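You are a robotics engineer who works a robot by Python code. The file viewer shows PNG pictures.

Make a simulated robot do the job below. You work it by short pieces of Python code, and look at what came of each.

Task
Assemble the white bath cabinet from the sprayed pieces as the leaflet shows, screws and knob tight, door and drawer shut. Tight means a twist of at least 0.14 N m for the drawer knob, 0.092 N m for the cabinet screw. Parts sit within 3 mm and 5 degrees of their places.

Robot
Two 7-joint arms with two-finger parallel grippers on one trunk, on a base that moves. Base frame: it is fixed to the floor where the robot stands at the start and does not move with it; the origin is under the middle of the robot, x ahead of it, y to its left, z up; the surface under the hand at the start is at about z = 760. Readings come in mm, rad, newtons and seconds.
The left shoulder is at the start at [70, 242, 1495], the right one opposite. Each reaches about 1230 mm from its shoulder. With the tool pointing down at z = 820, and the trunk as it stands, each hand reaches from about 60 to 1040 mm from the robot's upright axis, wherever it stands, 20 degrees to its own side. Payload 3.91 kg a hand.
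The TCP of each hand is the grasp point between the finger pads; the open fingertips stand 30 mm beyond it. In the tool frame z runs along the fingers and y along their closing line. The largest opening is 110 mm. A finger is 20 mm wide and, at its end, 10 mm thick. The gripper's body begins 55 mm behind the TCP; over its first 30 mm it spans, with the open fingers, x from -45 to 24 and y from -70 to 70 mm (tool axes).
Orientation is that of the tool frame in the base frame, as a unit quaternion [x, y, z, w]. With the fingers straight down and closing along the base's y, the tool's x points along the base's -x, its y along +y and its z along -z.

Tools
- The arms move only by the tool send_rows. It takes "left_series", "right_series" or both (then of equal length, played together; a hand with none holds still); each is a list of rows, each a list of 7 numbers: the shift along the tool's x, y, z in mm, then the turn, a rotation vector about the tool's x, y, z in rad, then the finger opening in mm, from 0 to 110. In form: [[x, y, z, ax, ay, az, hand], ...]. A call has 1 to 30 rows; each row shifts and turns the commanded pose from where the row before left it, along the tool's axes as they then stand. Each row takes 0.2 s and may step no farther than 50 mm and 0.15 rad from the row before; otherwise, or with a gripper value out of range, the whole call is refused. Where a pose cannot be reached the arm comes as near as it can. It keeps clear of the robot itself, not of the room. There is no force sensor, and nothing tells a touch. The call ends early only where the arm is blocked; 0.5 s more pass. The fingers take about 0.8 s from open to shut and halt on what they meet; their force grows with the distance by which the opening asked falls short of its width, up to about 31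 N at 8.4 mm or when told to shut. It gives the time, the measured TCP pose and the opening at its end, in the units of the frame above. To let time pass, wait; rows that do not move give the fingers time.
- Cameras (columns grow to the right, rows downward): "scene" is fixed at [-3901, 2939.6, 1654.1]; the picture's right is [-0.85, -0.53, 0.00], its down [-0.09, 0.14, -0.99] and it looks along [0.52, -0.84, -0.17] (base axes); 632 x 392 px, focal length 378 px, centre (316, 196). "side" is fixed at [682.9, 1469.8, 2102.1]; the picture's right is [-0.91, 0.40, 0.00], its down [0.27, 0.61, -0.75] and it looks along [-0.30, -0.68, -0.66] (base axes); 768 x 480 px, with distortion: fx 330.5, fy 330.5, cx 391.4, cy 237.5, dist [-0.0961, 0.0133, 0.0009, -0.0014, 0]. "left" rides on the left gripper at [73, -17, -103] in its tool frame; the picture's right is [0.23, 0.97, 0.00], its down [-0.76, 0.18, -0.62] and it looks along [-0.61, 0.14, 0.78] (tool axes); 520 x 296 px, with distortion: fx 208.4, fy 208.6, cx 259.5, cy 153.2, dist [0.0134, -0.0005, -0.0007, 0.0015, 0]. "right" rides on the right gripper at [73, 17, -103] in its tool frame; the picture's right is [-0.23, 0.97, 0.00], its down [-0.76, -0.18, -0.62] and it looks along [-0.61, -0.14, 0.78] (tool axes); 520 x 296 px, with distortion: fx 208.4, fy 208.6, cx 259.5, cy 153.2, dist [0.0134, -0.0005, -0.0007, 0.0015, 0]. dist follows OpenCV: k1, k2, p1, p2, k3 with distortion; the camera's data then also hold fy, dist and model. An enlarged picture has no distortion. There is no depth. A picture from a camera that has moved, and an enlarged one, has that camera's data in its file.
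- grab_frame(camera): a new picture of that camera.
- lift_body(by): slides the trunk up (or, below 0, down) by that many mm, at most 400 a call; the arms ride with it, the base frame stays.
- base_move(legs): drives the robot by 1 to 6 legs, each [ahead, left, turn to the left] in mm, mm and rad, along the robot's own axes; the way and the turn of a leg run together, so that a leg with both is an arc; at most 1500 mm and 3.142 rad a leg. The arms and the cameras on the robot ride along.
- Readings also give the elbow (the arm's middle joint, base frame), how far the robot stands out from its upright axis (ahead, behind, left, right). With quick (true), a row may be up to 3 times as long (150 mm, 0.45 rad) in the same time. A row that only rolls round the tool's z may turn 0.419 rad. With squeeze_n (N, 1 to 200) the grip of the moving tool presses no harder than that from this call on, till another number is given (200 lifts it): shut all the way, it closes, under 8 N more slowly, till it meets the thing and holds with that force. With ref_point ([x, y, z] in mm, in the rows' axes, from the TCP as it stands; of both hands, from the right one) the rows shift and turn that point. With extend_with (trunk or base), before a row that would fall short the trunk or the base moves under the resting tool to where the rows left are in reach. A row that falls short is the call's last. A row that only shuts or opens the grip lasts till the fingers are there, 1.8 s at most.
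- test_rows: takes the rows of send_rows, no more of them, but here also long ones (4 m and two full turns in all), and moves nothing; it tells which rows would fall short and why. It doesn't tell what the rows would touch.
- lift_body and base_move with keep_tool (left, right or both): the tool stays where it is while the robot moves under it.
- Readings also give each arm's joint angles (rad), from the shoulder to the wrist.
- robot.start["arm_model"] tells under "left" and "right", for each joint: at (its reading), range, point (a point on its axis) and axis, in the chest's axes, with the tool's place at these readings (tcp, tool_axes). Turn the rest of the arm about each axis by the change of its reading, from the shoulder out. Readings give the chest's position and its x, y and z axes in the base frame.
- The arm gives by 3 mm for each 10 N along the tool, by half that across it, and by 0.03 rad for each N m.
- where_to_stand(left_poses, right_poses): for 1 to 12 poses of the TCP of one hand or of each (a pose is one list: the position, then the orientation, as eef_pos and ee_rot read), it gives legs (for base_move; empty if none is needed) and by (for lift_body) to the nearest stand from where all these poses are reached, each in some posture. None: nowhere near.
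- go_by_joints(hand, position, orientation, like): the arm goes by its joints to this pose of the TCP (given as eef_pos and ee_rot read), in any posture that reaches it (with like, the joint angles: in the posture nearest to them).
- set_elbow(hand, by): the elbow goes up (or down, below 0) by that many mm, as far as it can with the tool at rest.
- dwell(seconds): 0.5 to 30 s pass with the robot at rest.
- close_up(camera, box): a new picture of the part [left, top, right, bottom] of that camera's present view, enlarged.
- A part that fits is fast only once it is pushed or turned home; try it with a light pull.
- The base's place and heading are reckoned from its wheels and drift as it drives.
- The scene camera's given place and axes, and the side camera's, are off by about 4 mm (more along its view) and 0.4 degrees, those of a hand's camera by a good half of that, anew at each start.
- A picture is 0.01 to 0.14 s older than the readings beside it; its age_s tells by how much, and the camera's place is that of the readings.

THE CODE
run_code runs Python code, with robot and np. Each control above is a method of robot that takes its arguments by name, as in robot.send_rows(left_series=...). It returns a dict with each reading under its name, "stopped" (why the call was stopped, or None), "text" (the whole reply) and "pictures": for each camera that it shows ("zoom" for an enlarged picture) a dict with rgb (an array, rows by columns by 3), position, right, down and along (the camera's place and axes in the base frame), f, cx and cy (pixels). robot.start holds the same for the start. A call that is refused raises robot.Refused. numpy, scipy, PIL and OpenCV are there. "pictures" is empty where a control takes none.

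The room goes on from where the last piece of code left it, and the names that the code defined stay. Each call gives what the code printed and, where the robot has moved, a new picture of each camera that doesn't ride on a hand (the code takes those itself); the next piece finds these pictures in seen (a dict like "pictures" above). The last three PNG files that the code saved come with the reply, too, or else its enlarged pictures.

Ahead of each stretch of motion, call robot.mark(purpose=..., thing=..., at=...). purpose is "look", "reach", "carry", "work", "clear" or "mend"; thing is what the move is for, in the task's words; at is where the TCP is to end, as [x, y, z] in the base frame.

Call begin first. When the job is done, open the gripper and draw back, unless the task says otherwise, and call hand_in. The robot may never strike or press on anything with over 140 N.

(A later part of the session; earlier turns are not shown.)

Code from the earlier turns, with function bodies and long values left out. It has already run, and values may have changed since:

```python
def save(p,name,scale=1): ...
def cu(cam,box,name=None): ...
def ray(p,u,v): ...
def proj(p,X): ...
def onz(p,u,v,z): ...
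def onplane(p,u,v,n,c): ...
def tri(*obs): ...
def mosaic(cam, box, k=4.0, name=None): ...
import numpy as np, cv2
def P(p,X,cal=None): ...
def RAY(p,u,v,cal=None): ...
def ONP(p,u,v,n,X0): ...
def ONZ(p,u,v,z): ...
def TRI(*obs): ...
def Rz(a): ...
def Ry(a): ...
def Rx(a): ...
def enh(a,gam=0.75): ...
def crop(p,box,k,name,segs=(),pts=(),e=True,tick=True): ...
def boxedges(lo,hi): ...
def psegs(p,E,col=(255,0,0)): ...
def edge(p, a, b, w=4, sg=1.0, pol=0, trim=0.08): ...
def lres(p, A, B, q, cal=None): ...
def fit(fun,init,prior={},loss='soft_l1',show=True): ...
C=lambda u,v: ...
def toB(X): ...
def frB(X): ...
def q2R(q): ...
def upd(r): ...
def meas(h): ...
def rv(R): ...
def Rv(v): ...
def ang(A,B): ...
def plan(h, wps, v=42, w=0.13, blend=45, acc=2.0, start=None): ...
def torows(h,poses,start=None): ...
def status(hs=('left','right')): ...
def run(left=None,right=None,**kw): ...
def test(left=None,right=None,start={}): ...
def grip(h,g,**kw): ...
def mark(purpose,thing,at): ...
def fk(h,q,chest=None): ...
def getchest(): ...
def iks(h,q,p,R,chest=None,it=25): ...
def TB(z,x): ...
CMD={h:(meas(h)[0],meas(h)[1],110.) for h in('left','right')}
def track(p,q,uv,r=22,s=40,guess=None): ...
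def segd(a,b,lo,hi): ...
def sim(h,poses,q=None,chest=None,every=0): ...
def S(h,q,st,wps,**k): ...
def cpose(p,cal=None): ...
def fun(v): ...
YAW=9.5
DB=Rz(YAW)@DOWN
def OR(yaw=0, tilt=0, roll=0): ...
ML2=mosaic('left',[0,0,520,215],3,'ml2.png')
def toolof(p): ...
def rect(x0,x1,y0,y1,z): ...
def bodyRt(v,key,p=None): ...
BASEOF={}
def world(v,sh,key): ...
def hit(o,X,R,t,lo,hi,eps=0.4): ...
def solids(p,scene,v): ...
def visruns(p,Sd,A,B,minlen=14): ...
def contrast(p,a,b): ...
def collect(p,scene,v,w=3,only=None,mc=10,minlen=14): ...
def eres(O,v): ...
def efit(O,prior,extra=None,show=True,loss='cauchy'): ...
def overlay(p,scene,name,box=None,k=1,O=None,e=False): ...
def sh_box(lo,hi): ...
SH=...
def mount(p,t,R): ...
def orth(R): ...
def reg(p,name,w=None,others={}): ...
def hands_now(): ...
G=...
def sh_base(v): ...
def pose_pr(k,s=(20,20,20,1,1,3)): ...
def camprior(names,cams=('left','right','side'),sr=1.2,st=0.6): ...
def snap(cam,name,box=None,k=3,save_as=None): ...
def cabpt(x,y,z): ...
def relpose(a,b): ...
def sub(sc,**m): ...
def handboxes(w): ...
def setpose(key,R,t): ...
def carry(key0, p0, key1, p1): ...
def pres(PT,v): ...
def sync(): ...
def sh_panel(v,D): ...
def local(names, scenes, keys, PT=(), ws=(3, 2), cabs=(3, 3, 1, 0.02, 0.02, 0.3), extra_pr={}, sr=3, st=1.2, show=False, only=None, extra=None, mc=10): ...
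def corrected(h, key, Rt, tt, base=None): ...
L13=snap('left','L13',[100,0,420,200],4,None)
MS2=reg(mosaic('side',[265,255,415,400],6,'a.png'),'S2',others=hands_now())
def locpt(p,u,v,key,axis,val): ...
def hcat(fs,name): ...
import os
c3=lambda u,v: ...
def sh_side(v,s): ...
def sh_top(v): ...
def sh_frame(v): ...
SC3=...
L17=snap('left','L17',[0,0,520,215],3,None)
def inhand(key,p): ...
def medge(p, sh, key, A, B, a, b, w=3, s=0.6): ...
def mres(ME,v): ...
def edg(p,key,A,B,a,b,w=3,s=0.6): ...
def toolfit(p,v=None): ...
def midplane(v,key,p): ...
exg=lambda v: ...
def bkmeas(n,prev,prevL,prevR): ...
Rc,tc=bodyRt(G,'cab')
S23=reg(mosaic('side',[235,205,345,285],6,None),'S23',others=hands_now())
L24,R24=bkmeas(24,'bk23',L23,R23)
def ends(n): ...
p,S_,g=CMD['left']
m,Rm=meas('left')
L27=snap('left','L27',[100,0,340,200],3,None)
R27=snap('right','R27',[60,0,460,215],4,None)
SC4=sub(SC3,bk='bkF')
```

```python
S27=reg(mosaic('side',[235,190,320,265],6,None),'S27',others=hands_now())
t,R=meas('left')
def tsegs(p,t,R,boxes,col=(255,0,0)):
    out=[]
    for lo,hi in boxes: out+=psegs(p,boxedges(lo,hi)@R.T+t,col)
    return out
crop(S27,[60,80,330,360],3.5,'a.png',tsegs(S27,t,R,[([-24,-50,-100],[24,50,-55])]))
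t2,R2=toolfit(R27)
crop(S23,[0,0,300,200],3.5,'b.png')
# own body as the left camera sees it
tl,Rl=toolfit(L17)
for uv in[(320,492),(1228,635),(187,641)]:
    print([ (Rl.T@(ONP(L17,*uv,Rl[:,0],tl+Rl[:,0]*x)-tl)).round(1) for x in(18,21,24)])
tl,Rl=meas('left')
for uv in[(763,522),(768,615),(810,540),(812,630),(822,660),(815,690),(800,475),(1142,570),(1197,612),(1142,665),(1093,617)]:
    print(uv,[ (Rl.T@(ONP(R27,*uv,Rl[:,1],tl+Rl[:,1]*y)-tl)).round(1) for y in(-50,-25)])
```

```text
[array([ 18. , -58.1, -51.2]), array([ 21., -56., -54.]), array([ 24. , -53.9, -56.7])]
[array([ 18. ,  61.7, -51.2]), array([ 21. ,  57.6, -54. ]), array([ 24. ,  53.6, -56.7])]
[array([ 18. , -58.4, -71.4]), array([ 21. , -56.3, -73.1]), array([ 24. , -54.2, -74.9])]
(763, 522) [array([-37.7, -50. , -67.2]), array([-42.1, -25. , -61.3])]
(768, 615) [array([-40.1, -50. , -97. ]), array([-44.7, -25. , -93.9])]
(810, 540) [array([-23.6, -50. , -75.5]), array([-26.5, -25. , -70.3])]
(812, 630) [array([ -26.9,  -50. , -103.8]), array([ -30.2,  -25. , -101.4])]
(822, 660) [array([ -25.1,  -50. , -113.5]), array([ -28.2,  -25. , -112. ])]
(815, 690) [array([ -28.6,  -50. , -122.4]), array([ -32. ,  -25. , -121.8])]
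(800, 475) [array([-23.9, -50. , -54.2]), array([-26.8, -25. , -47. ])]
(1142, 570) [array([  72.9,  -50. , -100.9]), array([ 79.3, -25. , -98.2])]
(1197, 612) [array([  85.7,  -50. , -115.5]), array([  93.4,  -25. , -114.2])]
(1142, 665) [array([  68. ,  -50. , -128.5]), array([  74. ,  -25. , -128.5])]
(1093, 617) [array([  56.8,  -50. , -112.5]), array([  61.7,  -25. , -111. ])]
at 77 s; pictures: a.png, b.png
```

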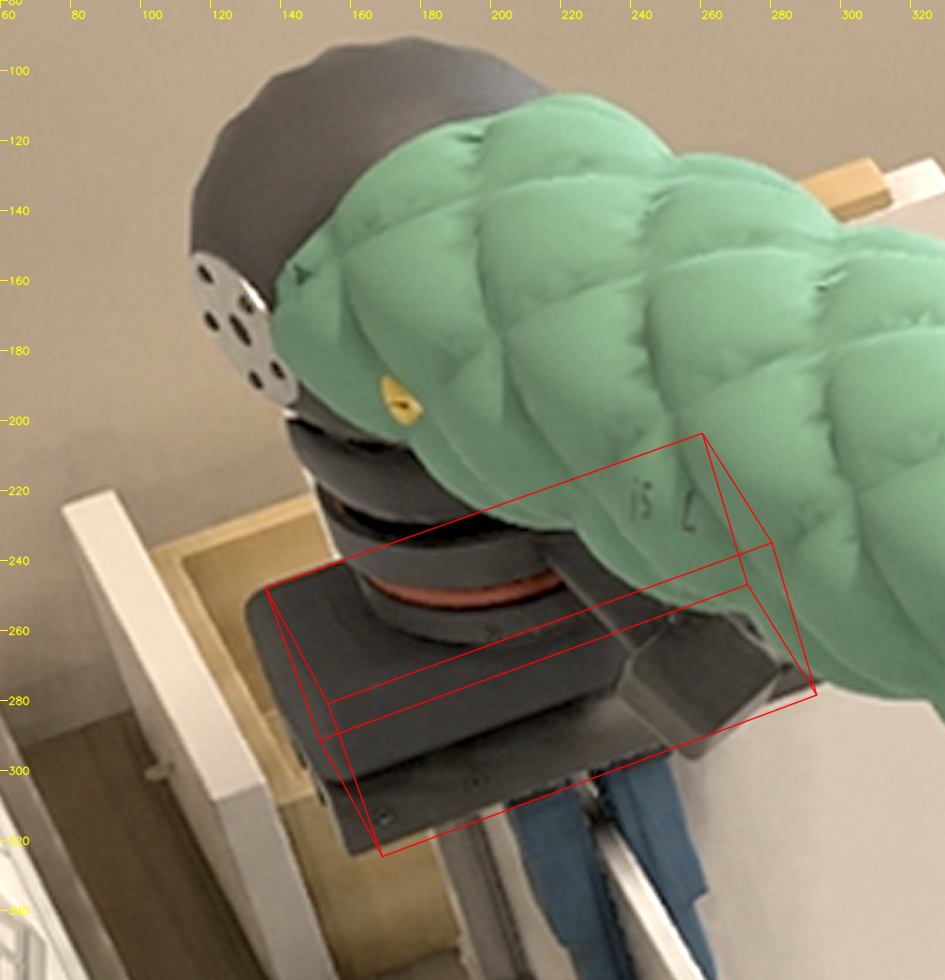

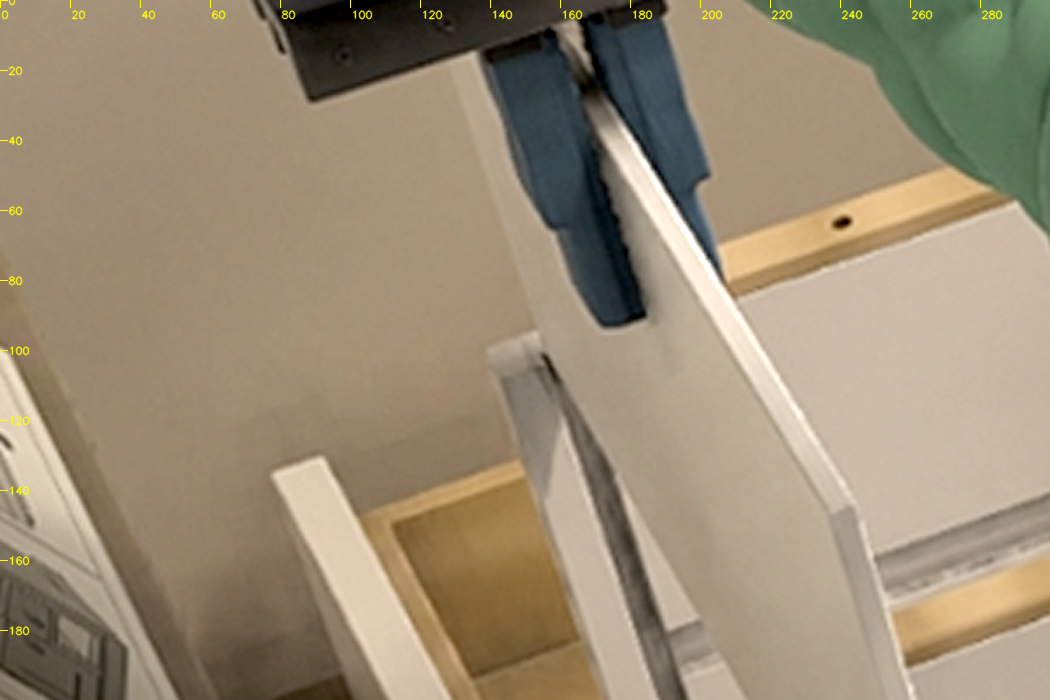

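```python
print(toB(TRI((L17,450,70),(L13,988,217))[0]),toB(TRI((L17,527,90),(L13,1068,238))[0]),toB(TRI((L17,610,108),(L13,1166,266))[0]))
print(toB(TRI((L17,527,90),(L13,988,217))[0]),toB(TRI((L17,610,108),(L13,1068,238))[0]),toB(TRI((L17,680,127),(L13,1166,266))[0]),TRI((L17,680,127),(L13,1166,266))[1])
for uv in[(280,28),(362,48),(450,70),(527,90),(610,108),(680,127),(768,150),(255,247),(333,265),(398,277),(470,291),(529,303),(598,318),(655,329)]: print(uv,toB(ONZ(L17,*uv,811)))
crop(L17,[420,30,800,190],3.5,'a.png')
crop(ML2,[1040,0,1560,640],1.6,'b.png',psegs(ML2,world(G,'top','tp'))+psegs(ML2,world(G,'frame','fr'),(0,255,255)))
crop(MS2,[400,500,680,790],3.5,'c.png')
```

```text
[628.08 493.15 877.21] [627.96 511.76 877.46] [627.03 533.14 881.23]
[632.31 504.07 852.43] [632.3  526.93 849.23] [631.05 548.61 858.05] [1.57, 1.57]
(280, 28) [640.39 413.13 811.  ]
(362, 48) [640.07 438.21 811.  ]
(450, 70) [639.88 466.07 811.  ]
(527, 90) [639.94 491.32 811.  ]
(610, 108) [638.88 519.47 811.  ]
(680, 127) [639.18 544.08 811.  ]
(768, 150) [639.28 576.18 811.  ]
(255, 247) [720.62 385.67 811.  ]
(333, 265) [721.36 414.33 811.  ]
(398, 277) [720.64 439.21 811.  ]
(470, 291) [720.15 467.48 811.  ]
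(529, 303) [719.99 491.27 811.  ]
(598, 318) [720.23 519.92 811.  ]
(655, 329) [719.79 544.22 811.  ]
at 77 s; pictures: a.png, b.png, c.png
```

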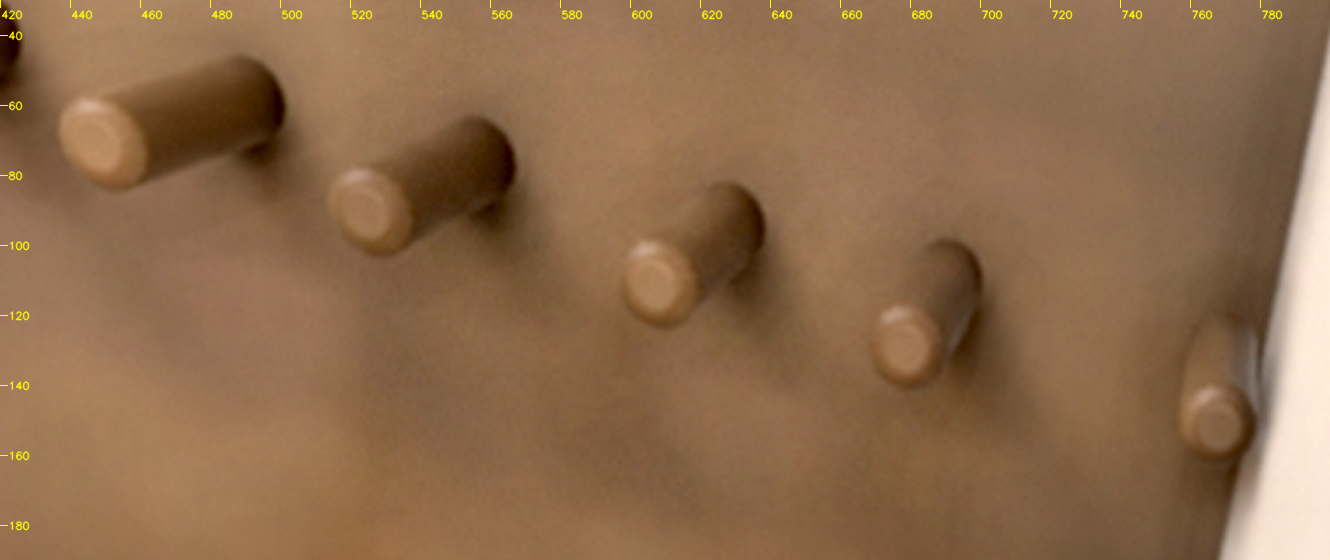

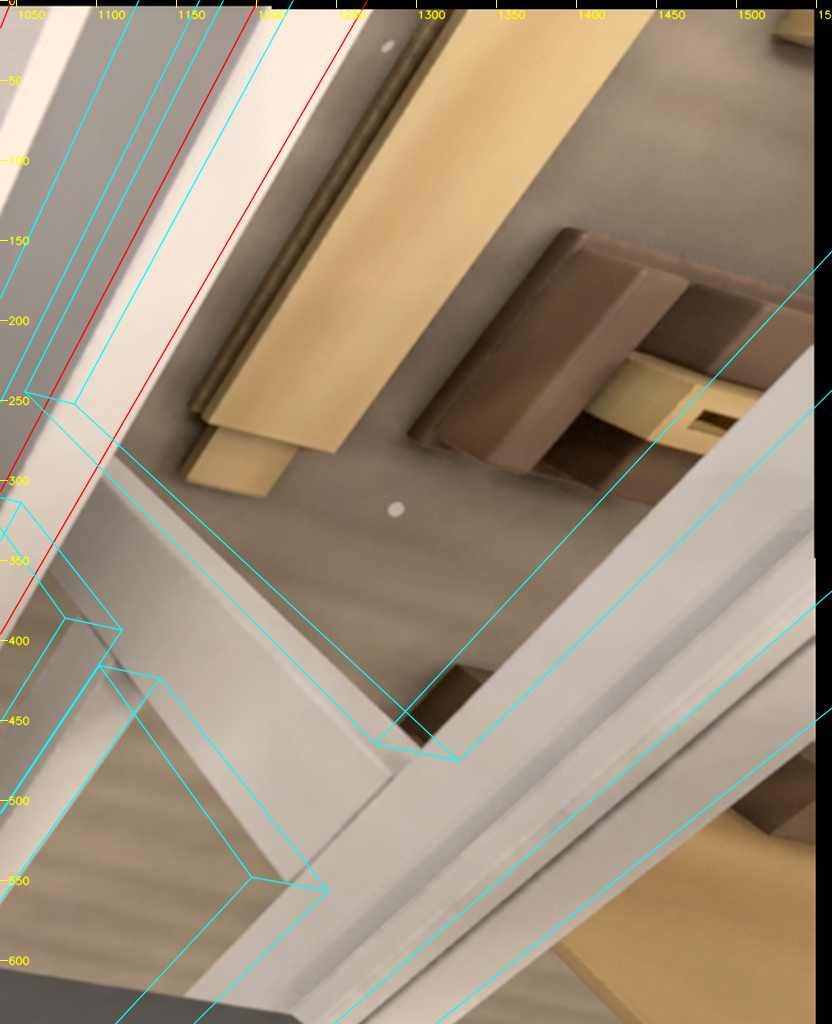

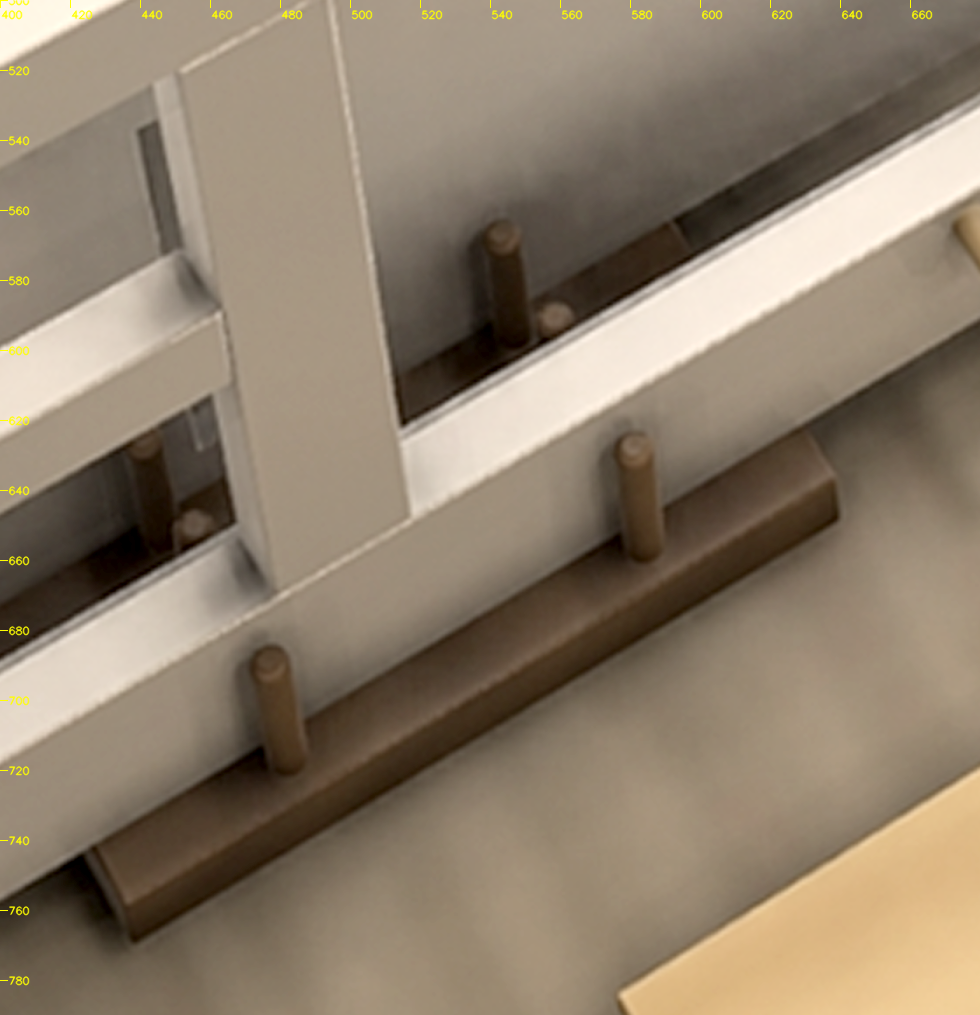

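```python
def sh_frame(v):
    T=v['frT'];W=v['W'];z0=v['fz0'];z1=v['fz1'];a=v['fa'];b0,b1=v['fb0'],v['fb1'];c0,c1=v['fc0'],v['fc1'];m0,m1=v['fm0'],v['fm1']
    B=[([-T,-W/2,z0],[0,W/2,c0]),([-T,-W/2,c1],[0,W/2,z1]),([-T,a,c0],[0,W/2,c1]),([-T,-W/2,c0],[0,-a,c1]),([-T,b0,c0],[0,b1,c1]),([-T,-a,m0],[0,b0,m1]),([-T-v['mo'],-W/2,z1-v['moh']],[-T,W/2,z1])]
    E=list(boxedges([-T,-W/2,z0],[0,W/2,z1]))+list(boxedges([-T,b1,c0],[0,a,c1]))+list(boxedges([-T,-a,c0],[0,b0,m0]))+list(boxedges([-T,-a,m1],[0,b0,c1]))
    return B,E
SH['frame']=sh_frame;G.update(mo=6.,moh=10.,fb1=-5.,fb0=-35.,fc1=188.)
cr=lambda x,y:(1040+x/1.6,y/1.6)
fe=lambda A,B,a,b,s=0.7:edg(ML2,'fr',A,B,cr(*a),cr(*b),w=3,s=s)
ME=[fe(lambda v:[-v['frT'],v['fb1'],0],lambda v:[-v['frT'],v['fb1'],100],(105,465),(395,775),1.5),
    fe(lambda v:[0,v['fb1'],0],lambda v:[0,v['fb1'],100],(120,457),(415,755)),
    fe(lambda v:[-v['frT'],v['fb0'],0],lambda v:[-v['frT'],v['fb0'],100],(50,572),(288,882)),
    fe(lambda v:[-v['frT'],0,v['fc1']],lambda v:[-v['frT'],100,v['fc1']],(425,750),(808,350)),
    fe(lambda v:[-v['frT'],0,v['fc1']],lambda v:[-v['frT'],100,v['fc1']],(190,990),(285,886)),
    fe(lambda v:[-v['frT'],0,v['fz1']],lambda v:[-v['frT'],100,v['fz1']],(368,1018),(808,643)),
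    fe(lambda v:[0,0,v['fz1']],lambda v:[0,100,v['fz1']],(445,1018),(808,722))]
G['tp'][2]=777.2;G['fr'][2]=827.2
names=['L2','L17','L18','S2','L1'];scs=[sub(SC3,lsF='ls',dvF='dv',rsF='rs'),SC3,sub(SC3,bk='bk18'),SC3,sub(SC3,lsF='ls',dvF='dv',rsF='rs')]
G['dp_L17']=np.zeros(6);G['dp_L18']=np.zeros(6);sync()
xp={k:(G[k],3) for k in 'frT fz0 fz1 fa fb0 fb1 fc0 fc1 fm0 fm1 tT'.split()}
xp['fz0']=(-50,.3)
O=local(names,scs,{'tp':[2,3,.5,.1,.05,.3],'fr':[2,3,.5,.1,.05,.3]},ws=(6,4,2),extra_pr=xp,sr=2,st=.6,show=True,extra=lambda v:mres(ME,v),only=['tp','fr','sh','do','cab','lsF','ls','dv','rs','bk'])
overlay(ML2,scs[0],'a.png',box=[900,0,1560,640],k=1.5,O=O);overlay(MS2,SC3,'b.png',box=[130,260,800,860],k=1.7,O=O);overlay(L17,SC3,'c.png',O=O)
```

```text
tp [679.17, 646.45, 777.49, 0.0, -0.01, 0.29] +- [0.23, 0.23, 0.2, 0.08, 0.04, 0.05]
fr [679.09, 701.06, 827.69, 0.02, 0.03, 0.29] +- [0.22, 0.23, 0.55, 0.06, 0.04, 0.05]
frT 15.86 +- 0.14
fz0 -49.88 +- 0.31
fz1 218.28 +- 0.55
fa 165.29 +- 0.22
fb0 -34.14 +- 0.2
fb1 -5.04 +- 0.2
fc0 1.88 +- 1.31
fc1 189.61 +- 0.56
fm0 83.43 +- 0.62
fm1 107.55 +- 0.58
tT 17.57 +- 0.1
dp_L2 [1.12, -1.18, 1.32, 0.3, 0.69, -0.26] +- [0.45, 0.75, 0.37, 0.16, 0.11, 0.1]
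dp_L17 [-0.21, -1.12, 0.13, -0.04, 1.75, 0.28] +- [0.64, 1.27, 0.52, 0.22, 0.11, 0.21]
dp_L18 [0.27, -1.28, -0.34, 1.31, -0.68, -0.99] +- [0.96, 1.47, 0.77, 0.24, 0.3, 0.28]
dp_S2 [0.08, -0.01, -0.1, 0.26, 0.06, 0.07] +- [0.37, 0.39, 0.32, 0.53, 0.54, 0.57]
dp_L1 [-0.41, 0.71, -0.27, -0.45, 0.74, 0.67] +- [0.26, 0.4, 0.24, 0.13, 0.11, 0.07]
rms 1.21 max 6.59
at 77 s; pictures: a.png, b.png, c.png
```

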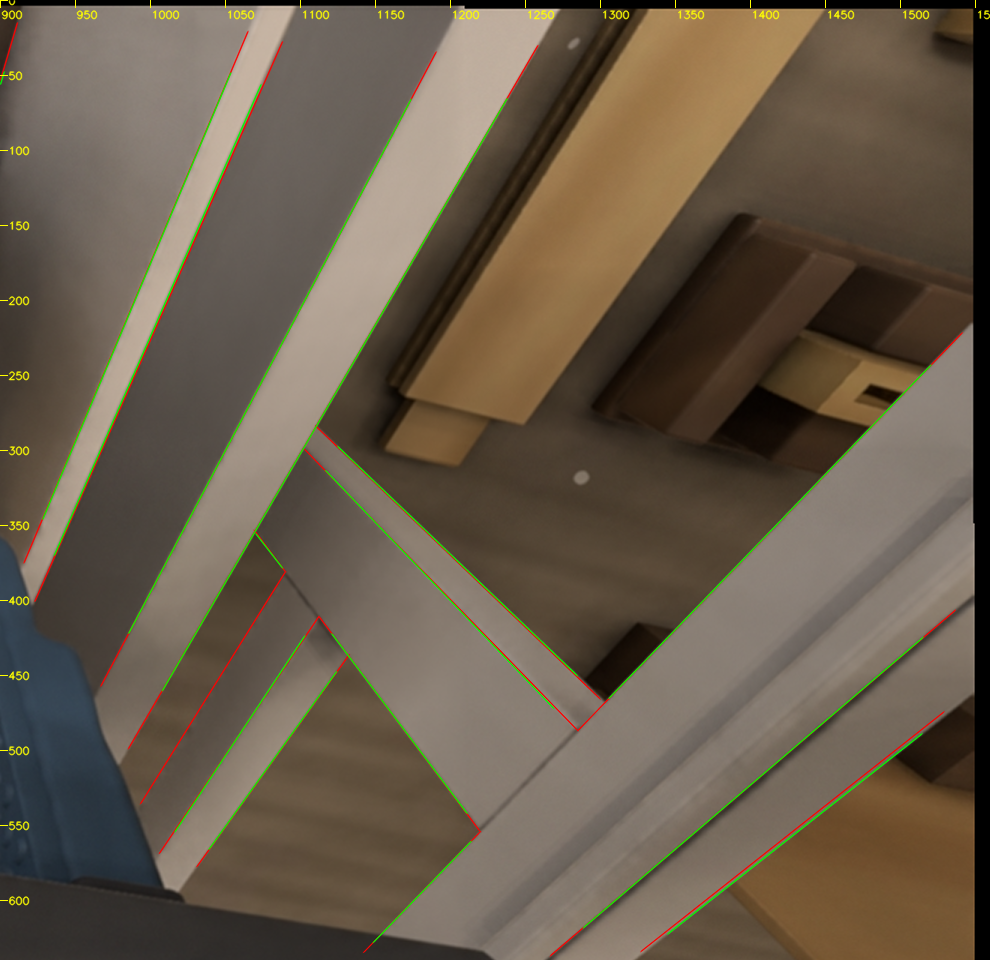

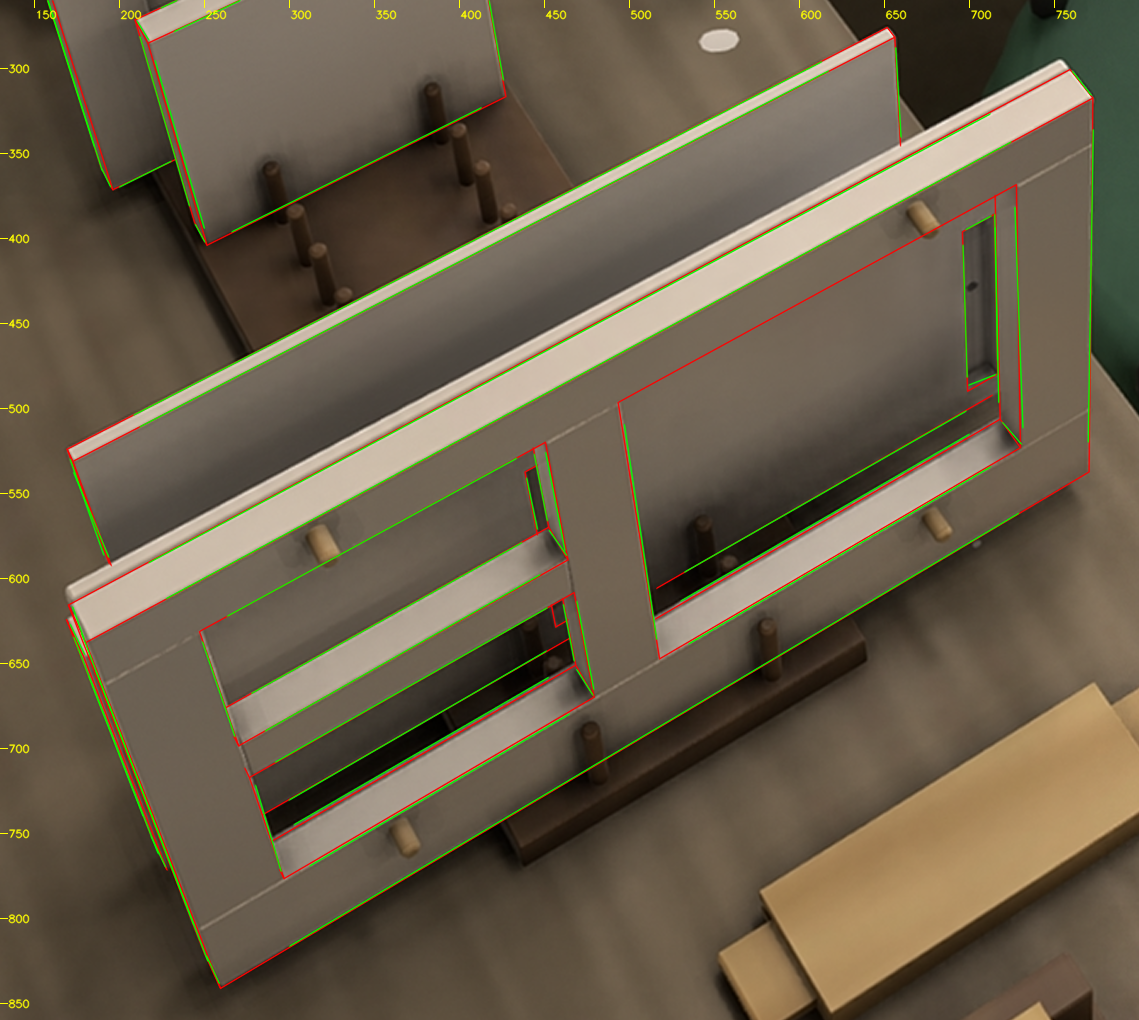

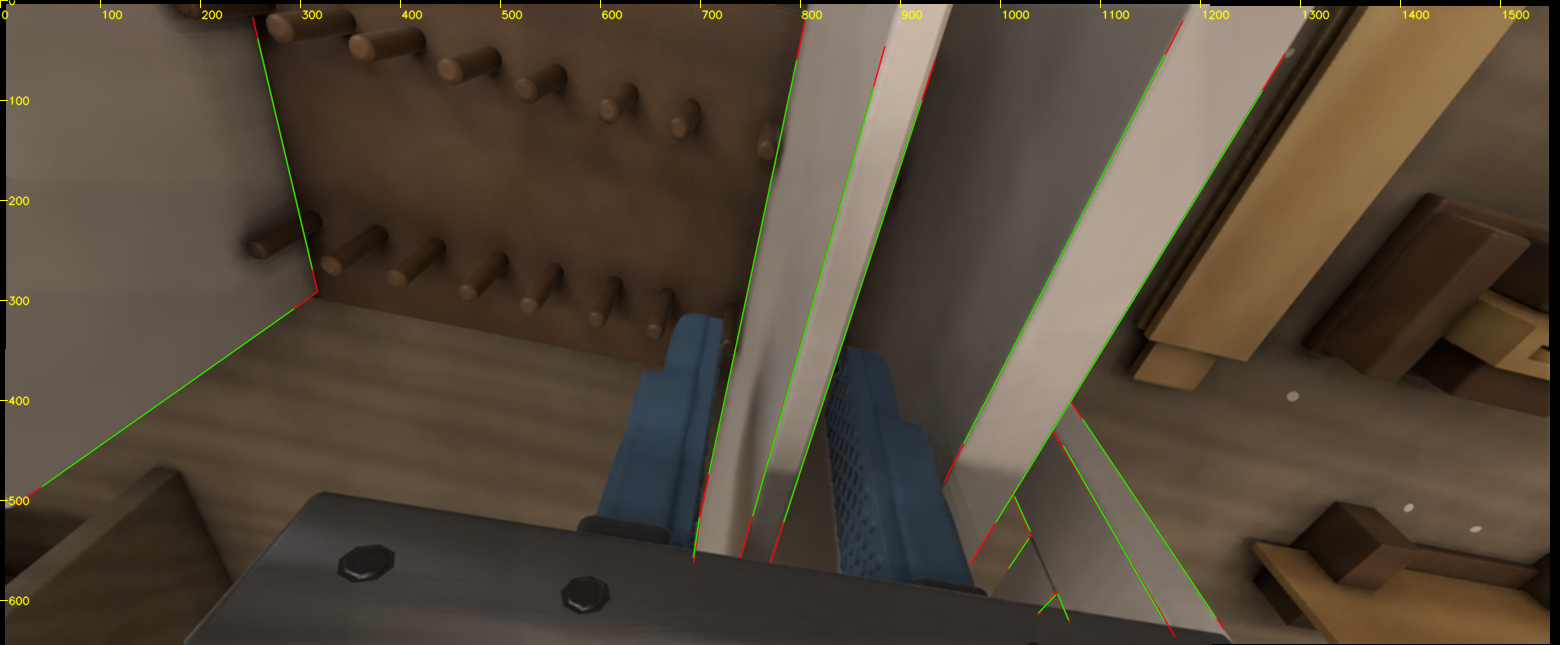

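```python
p,S_,g=CMD['left']
run([(p-[0,0,2.5],S_,0)])
mark('clear','back panel',p+[0,0,90])
grip('left',30)
p,S_,g=CMD['left'];e=np.array([-3.5,1.5,0.3])
hov=frB([655,617.5,985])
pl=plan('left',[(p+[0,0,105],None,None,32),(frB([690,330,1105]),OR(-45),50),(frB([655,610,1105])-e,OR(0.3),66),(hov-e,None,None,25)],v=45,blend=[28,90,45,0])
sim('left',pl);print(np.array([toB(a[0]) for a in pl]).round())
mark('reach','top panel',frB([655,637.6,905]))
run(pl)
L28=snap('left','L28',[0,0,520,215],3,None);S28=reg(mosaic('side',[290,270,400,360],6,None),'S28',others=hands_now())
SC4=sub(SC3,bk='bkF')
local(['L28'],[SC4],{},ws=(8,4,2),show=True);t,R=toolfit(L28);print(toB(t),rv(R@DB.T)*1e3)
overlay(L28,SC4,'a.png');crop(S28,[100,60,500,420],2.5,'b.png',tsegs(S28,t,R,[([-24,-54,-103],[24,54,-55])]))
```

```text
t 77.8 rows 1
left pos [728.1 163.  988.5] B [745.02  40.59 988.5 ] err [-3.61  1.58  2.7 ] rot err mrad [-3.6  3.6  2.5] w 5.8 q [1.213, -0.017, -1.681, 1.218, 1.251, -1.375, -0.272] elbow [477.0, 584.4, 1300.5]
t 78.4 rows 1
left pos [727.4 161.7 985.8] B [744.11  39.43 985.8 ] err [-4.31  0.28  0.  ] rot err mrad [1.6 9.6 5.4] w 30.0 q [1.211, -0.021, -1.684, 1.211, 1.253, -1.381, -0.274] elbow [478.9, 584.6, 1304.0]
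left end q [ 1.06  1.01 -1.54  1.87  1.18 -1.27  0.93] elbowB [ 345.  971. 1337.] worst 0.0 margin {} near {'frame': 82}
[[ 748.   38.  996.]
 [ 748.   38. 1025.]
 [ 748.   38. 1056.]
 [ 746.   48. 1087.]
 [ 738.   88. 1093.]
 [ 730.  131. 1095.]
 [ 721.  174. 1097.]
 [ 713.  216. 1099.]
 [ 704.  259. 1101.]
 [ 697.  302. 1103.]
 [ 690.  345. 1104.]
 [ 684.  388. 1105.]
 [ 678.  431. 1105.]
 [ 673.  474. 1105.]
 [ 669.  518. 1105.]
 [ 664.  561. 1105.]
 [ 660.  597. 1094.]
 [ 658.  610. 1068.]
 [ 658.  612. 1043.]
 [ 658.  613. 1019.]
 [ 658.  615.  995.]
 [ 658.  615.  985.]]
t 84.1 rows 22
left pos [544.2 716.6 985.6] B [655.01 616.95 985.6 ] err [-3.4   0.96  0.9 ] rot err mrad [-4.5  5.6 -2.8] w 66.0 q [1.065, 1.009, -1.555, 1.897, 1.171, -1.274, 0.955] elbow [178.9, 1024.0, 1342.4]
dp_L28 [2.38, -1.42, -0.55, -0.01, 0.36, 0.88] +- [0.82, 1.21, 0.64, 0.31, 0.2, 0.09]
rms 1.14 max 2.6
[655.81 616.34 985.  ] [-1.13  3.7   3.9 ]
at 84 s; pictures: scene, side, a.png, b.png
```

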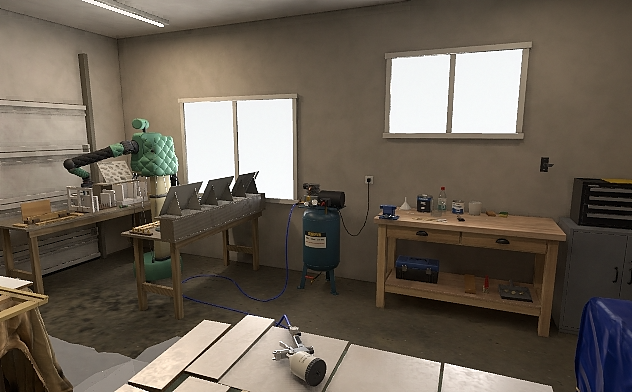

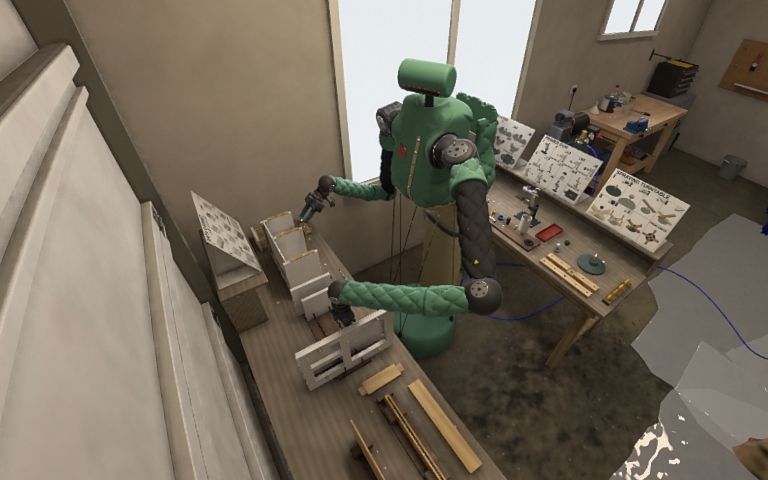

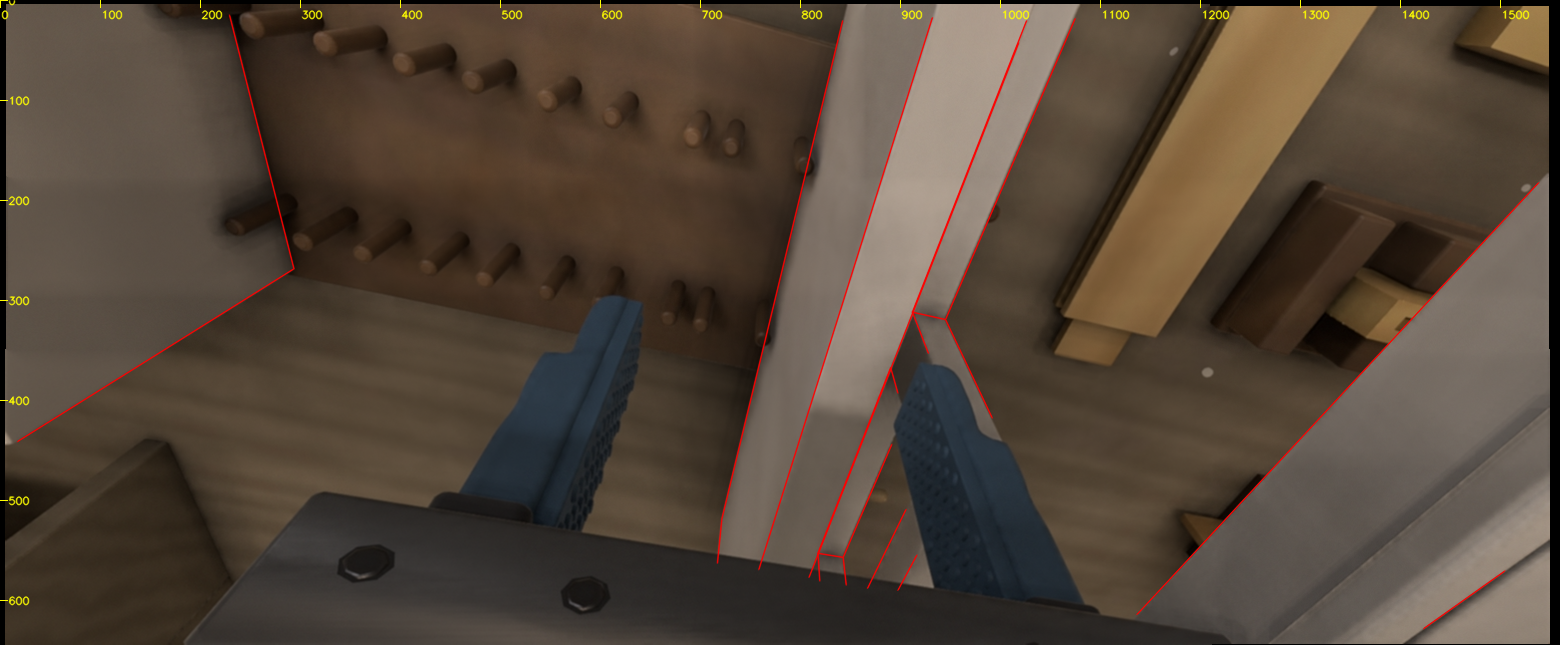

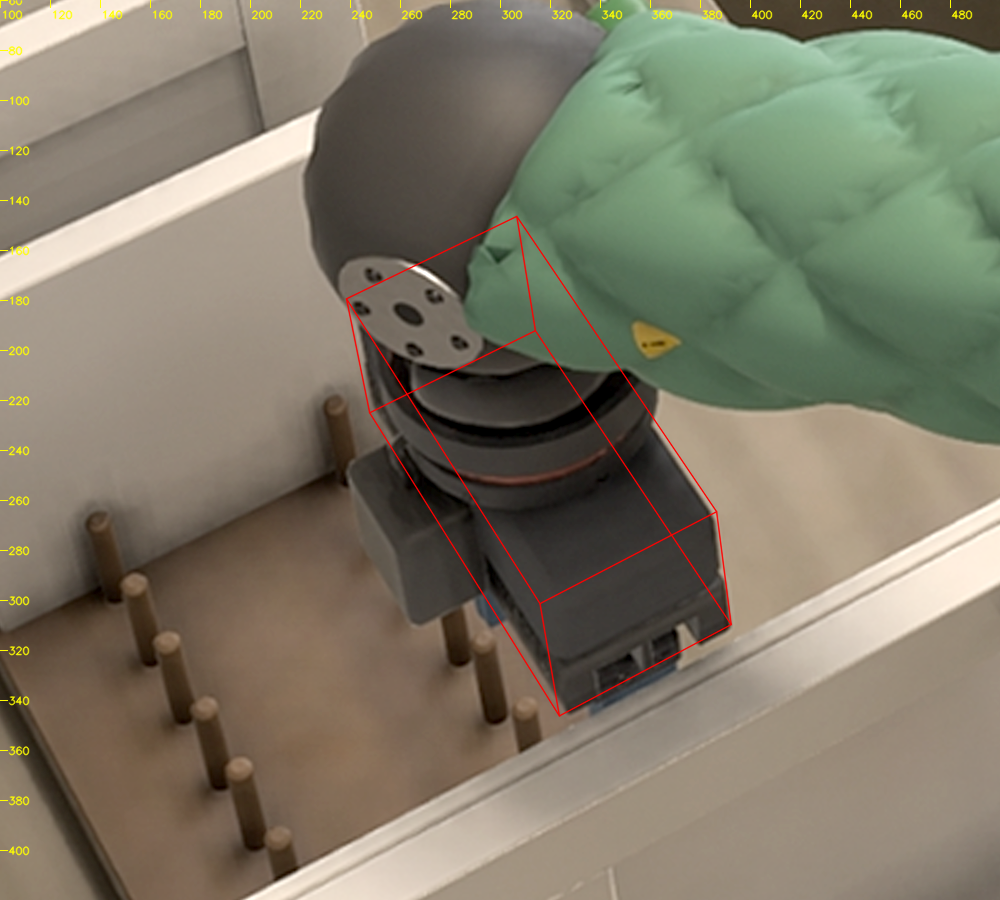

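```python
p,S_,g=CMD['left'];t,R=toolfit(L28);e=0.5*(t+meas('left')[0])-p;print(e)
def RB(ax,a): return Rz(YAW)@{'x':Rx,'y':Ry,'z':Rz}[ax](a)@Rz(-YAW)
Sg=RB('x',1.2)@S_
pl=plan('left',[(frB([654,617.7,905])-e,None,None,20),(frB([654,635.1,905])-e,Sg,30,8)],blend=4)
run(pl)
grip('left',0)
L29=snap('left','L29',[0,0,520,215],3,None);S29=reg(mosaic('side',[290,270,400,360],6,None),'S29',others=hands_now())
G['tp29']=G['tp'].copy();BASEOF['tp29']=BASEOF['tp']
local(['L29'],[SC4],{},ws=(8,4,2),only=['sh','fr','do'],show=True);t,R=toolfit(L29);print(toB(t),np.degrees(rv(R@DB.T)))
overlay(L29,SC4,'a.png');crop(S29,[100,120,500,480],2.5,'b.png',tsegs(S29,t,R,[([-24,-54,-103],[24,54,-55])]))
```

```text
[-2.96  0.72  0.6 ]
t 86.4 rows 7
left pos [538.8 734.5 906.3] B [652.64 635.5  906.3 ] err [-4.37  0.89  1.9 ] rot err mrad [-1.4  6.3 -2.7] w 30.0 q [0.993, 0.974, -1.592, 1.792, 1.105, -1.189, 0.929] elbow [180.9, 1013.5, 1310.1]
t 87.2 rows 1
left pos [538.7 734.3 905.9] B [652.51 635.32 905.9 ] err [-4.47  0.69  1.5 ] rot err mrad [-3.6  8.   1.3] w 18.0 q [0.993, 0.976, -1.592, 1.791, 1.108, -1.187, 0.925] elbow [178.5, 1010.6, 1311.1]
dp_L29 [1.93, -0.8, -0.38, 0.35, 0.64, -0.57] +- [2.45, 2.23, 2.21, 0.45, 0.81, 0.81]
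rms 0.39 max 0.64
[653.74 635.61 904.81] [0.96 0.69 0.26]
at 87 s; pictures: scene, side, a.png, b.png
```

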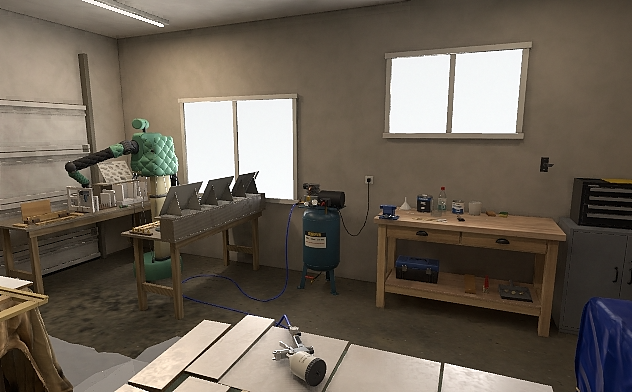

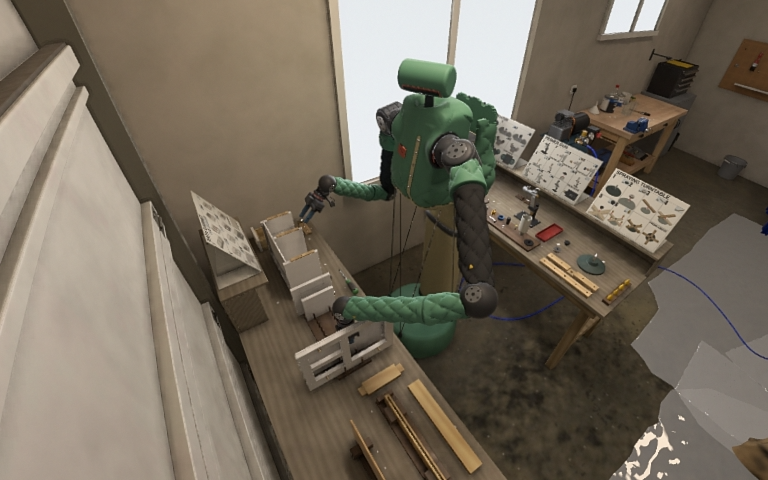

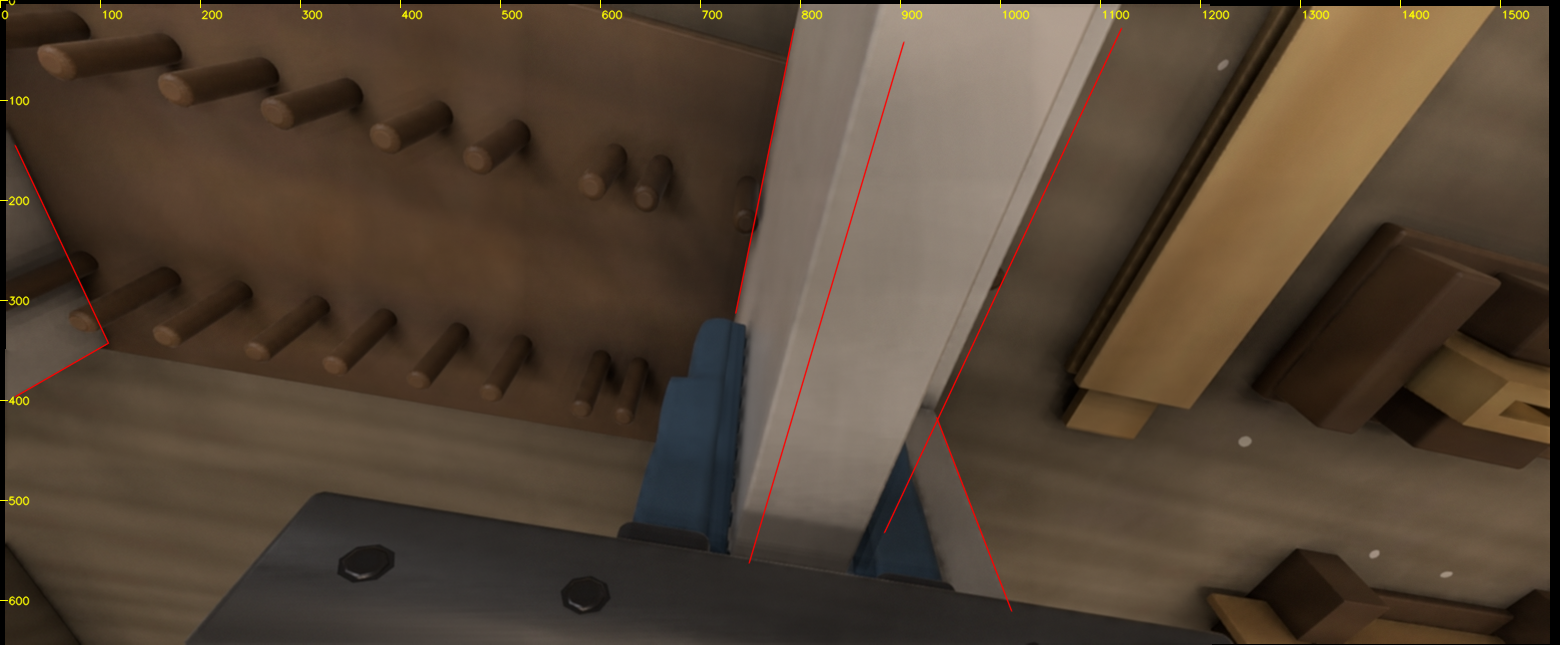

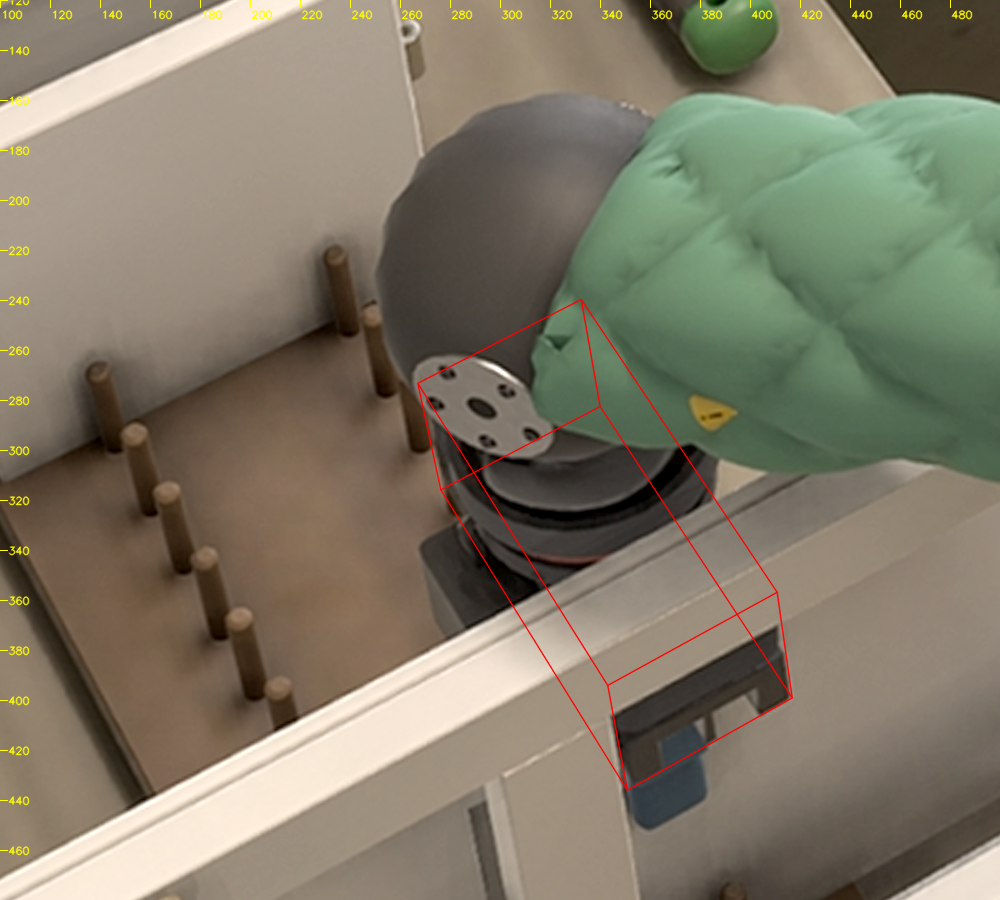

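```python
p0,S0,_=CMD['left'];t0_,R0_=toolfit(L29);e=0.5*(t0_+meas('left')[0])-p0
def lean(h,phi):
    zp=(777.5+h+815)/2 if h<38 else 815;d=905.3+h-zp
    return frB([653.2,637.7-np.sin(np.radians(phi))*d,zp+np.cos(np.radians(phi))*d])-e,RB('x',phi-1.1)@S0
# hand in the top's own axes
Rt0,tt0=bodyRt(G,'tp');Rt0=RB('x',1.0)@Rt0
TL=np.array([127.6,25.7,9.]);RL=Rt0.T@R0_
def handfor(Rb,tb,T,Rl): return tb+Rb@T,Rb@Rl
Rho=Rz(YAW+80);cen=frB([565,335,1180]);tho=cen-Rho@[85,0,9]
ph,Sh=handfor(Rho,tho,TL,RL)
TRg=np.array([35,4,9.]);RRg=np.c_[[0,-1,0],[0,0,-1],[1,0,0.]]
pr_,Sr=handfor(Rho,tho,TRg-[85,0,0],RRg)
print(toB(ph),toB(pr_))
pl=plan('left',[(*lean(5,2.9),None,4),(*lean(12,3.8),None,5),(*lean(22,5.5),None,8),(*lean(45,7),None,16),(frB([650,590,1110]),lean(45,3)[1],None,38),(ph,Sh,None)],v=40,w=0.12,blend=[2,3,4,10,70,0])
pr=plan('right',[(pr_,Sr,46)],v=40,w=0.12);pr=[CMD['right']]*(len(pl)-len(pr))+pr
print(len(pl),len(pr));ql=sim('left',pl);qr=sim('right',pr);test(pl,pr)
for p,R,g in pl:
    Rb=R@RL.T;tb=p-Rb@TL;print(toB(p).round(1),toB(tb+Rb@[0,200,9]).round(),toB(tb+Rb@[0,-200,9]).round())
pf,Sf=handfor(Rc,cabpt(0,0,212),TRg,RRg)
q,s=S('right',qr,pr[-1],[(handfor(Rho,tho,TRg,RRg)[0],None,None),(pf+[0,0,60],Sf,0),(pf,Sf,0)],every=3)
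```

```text
[ 547.09  381.42 1180.  ] [ 537.62  202.75 1180.  ]
25 25
left end q [ 0.58  0.94 -1.01  2.05  2.56 -0.8  -0.02] elbowB [ 269.  958. 1210.] worst 0.1 margin {} near {'frame': 8, 'rack1': 72, 'back': 57}
right end q [ 0.68  1.08 -1.23  2.2  -0.19  0.34 -0.43] elbowB [ 248. -405. 1269.] worst 0.0 margin {4: 0.09} near {'wall': -68}
test 25 every row is in reach
[656.8 632.7 906. ] [484. 636. 777.] [884. 638. 781.]
[656.9 631.5 907.8] [484. 636. 779.] [884. 638. 783.]
[656.9 630.  911. ] [484. 636. 782.] [884. 638. 786.]
[656.9 628.5 916. ] [484. 636. 787.] [884. 638. 791.]
[656.9 625.7 923.2] [484. 636. 794.] [884. 638. 798.]
[656.9 622.3 936.4] [484. 635. 808.] [884. 637. 812.]
[656.4 617.7 958.9] [483. 632. 830.] [883. 634. 834.]
[654.9 611.1 995.1] [482. 623. 866.] [882. 625. 870.]
[ 653.3  604.3 1032. ] [480. 615. 903.] [880. 617. 907.]
[ 650.8  595.6 1068.5] [477. 602. 940.] [877. 604. 943.]
[ 644.1  579.5 1100. ] [470. 575. 972.] [870. 573. 973.]
[ 636.6  563.2 1115.9] [461. 545. 991.] [861. 540. 988.]
[ 629.1  547.7 1124.1] [ 452.  518. 1004.] [852. 507. 998.]
[ 621.7  532.6 1129.3] [ 443.  491. 1016.] [ 842.  475. 1006.]
[ 614.2  517.4 1134.4] [ 434.  464. 1028.] [ 833.  443. 1017.]
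[ 606.7  502.3 1139.4] [ 425.  439. 1042.] [ 824.  413. 1029.]
[ 599.3  487.1 1144.5] [ 415.  415. 1057.] [ 814.  383. 1043.]
[ 591.8  472.  1149.6] [ 406.  392. 1073.] [ 804.  354. 1059.]
[ 584.3  456.9 1154.7] [ 397.  371. 1090.] [ 795.  327. 1077.]
[ 576.8  441.7 1159.8] [ 388.  351. 1107.] [ 785.  301. 1096.]
[ 569.4  426.6 1164.8] [ 379.  332. 1125.] [ 775.  277. 1116.]
[ 561.9  411.4 1169.9] [ 370.  315. 1143.] [ 766.  255. 1137.]
[ 554.5  396.4 1175. ] [ 362.  300. 1162.] [ 756.  235. 1158.]
[ 549.   385.4 1178.7] [ 356.  289. 1175.] [ 750.  221. 1174.]
[ 547.1  381.4 1180. ] [ 353.  286. 1180.] [ 747.  217. 1180.]
   0 [ 0.7   1.06 -1.25  2.19 -0.2   0.32 -0.42] elbowB [ 256. -399. 1265.] 0.0
   3 [ 0.55  0.96 -1.12  2.21 -0.21  0.06 -0.48] elbowB [ 250. -367. 1203.] 0.0
   6 [ 0.12  0.88 -0.7   2.24 -0.29 -0.16 -0.55] elbowB [ 131. -346. 1128.] 0.0
   9 [-0.13  0.69 -0.41  2.24 -0.46 -0.35 -0.57] elbowB [  38. -278. 1057.] 0.0
   12 [-0.24  0.42 -0.22  2.16 -0.7  -0.45 -0.56] elbowB [ -23. -158.  993.] 0.0
right end q [-0.27  0.34 -0.18  2.09 -0.8  -0.36 -0.53] elbowB [ -40. -117.  980.] worst 0.0 margin {} near {'wall': -64}
at 87 s; pictures: scene, side
```

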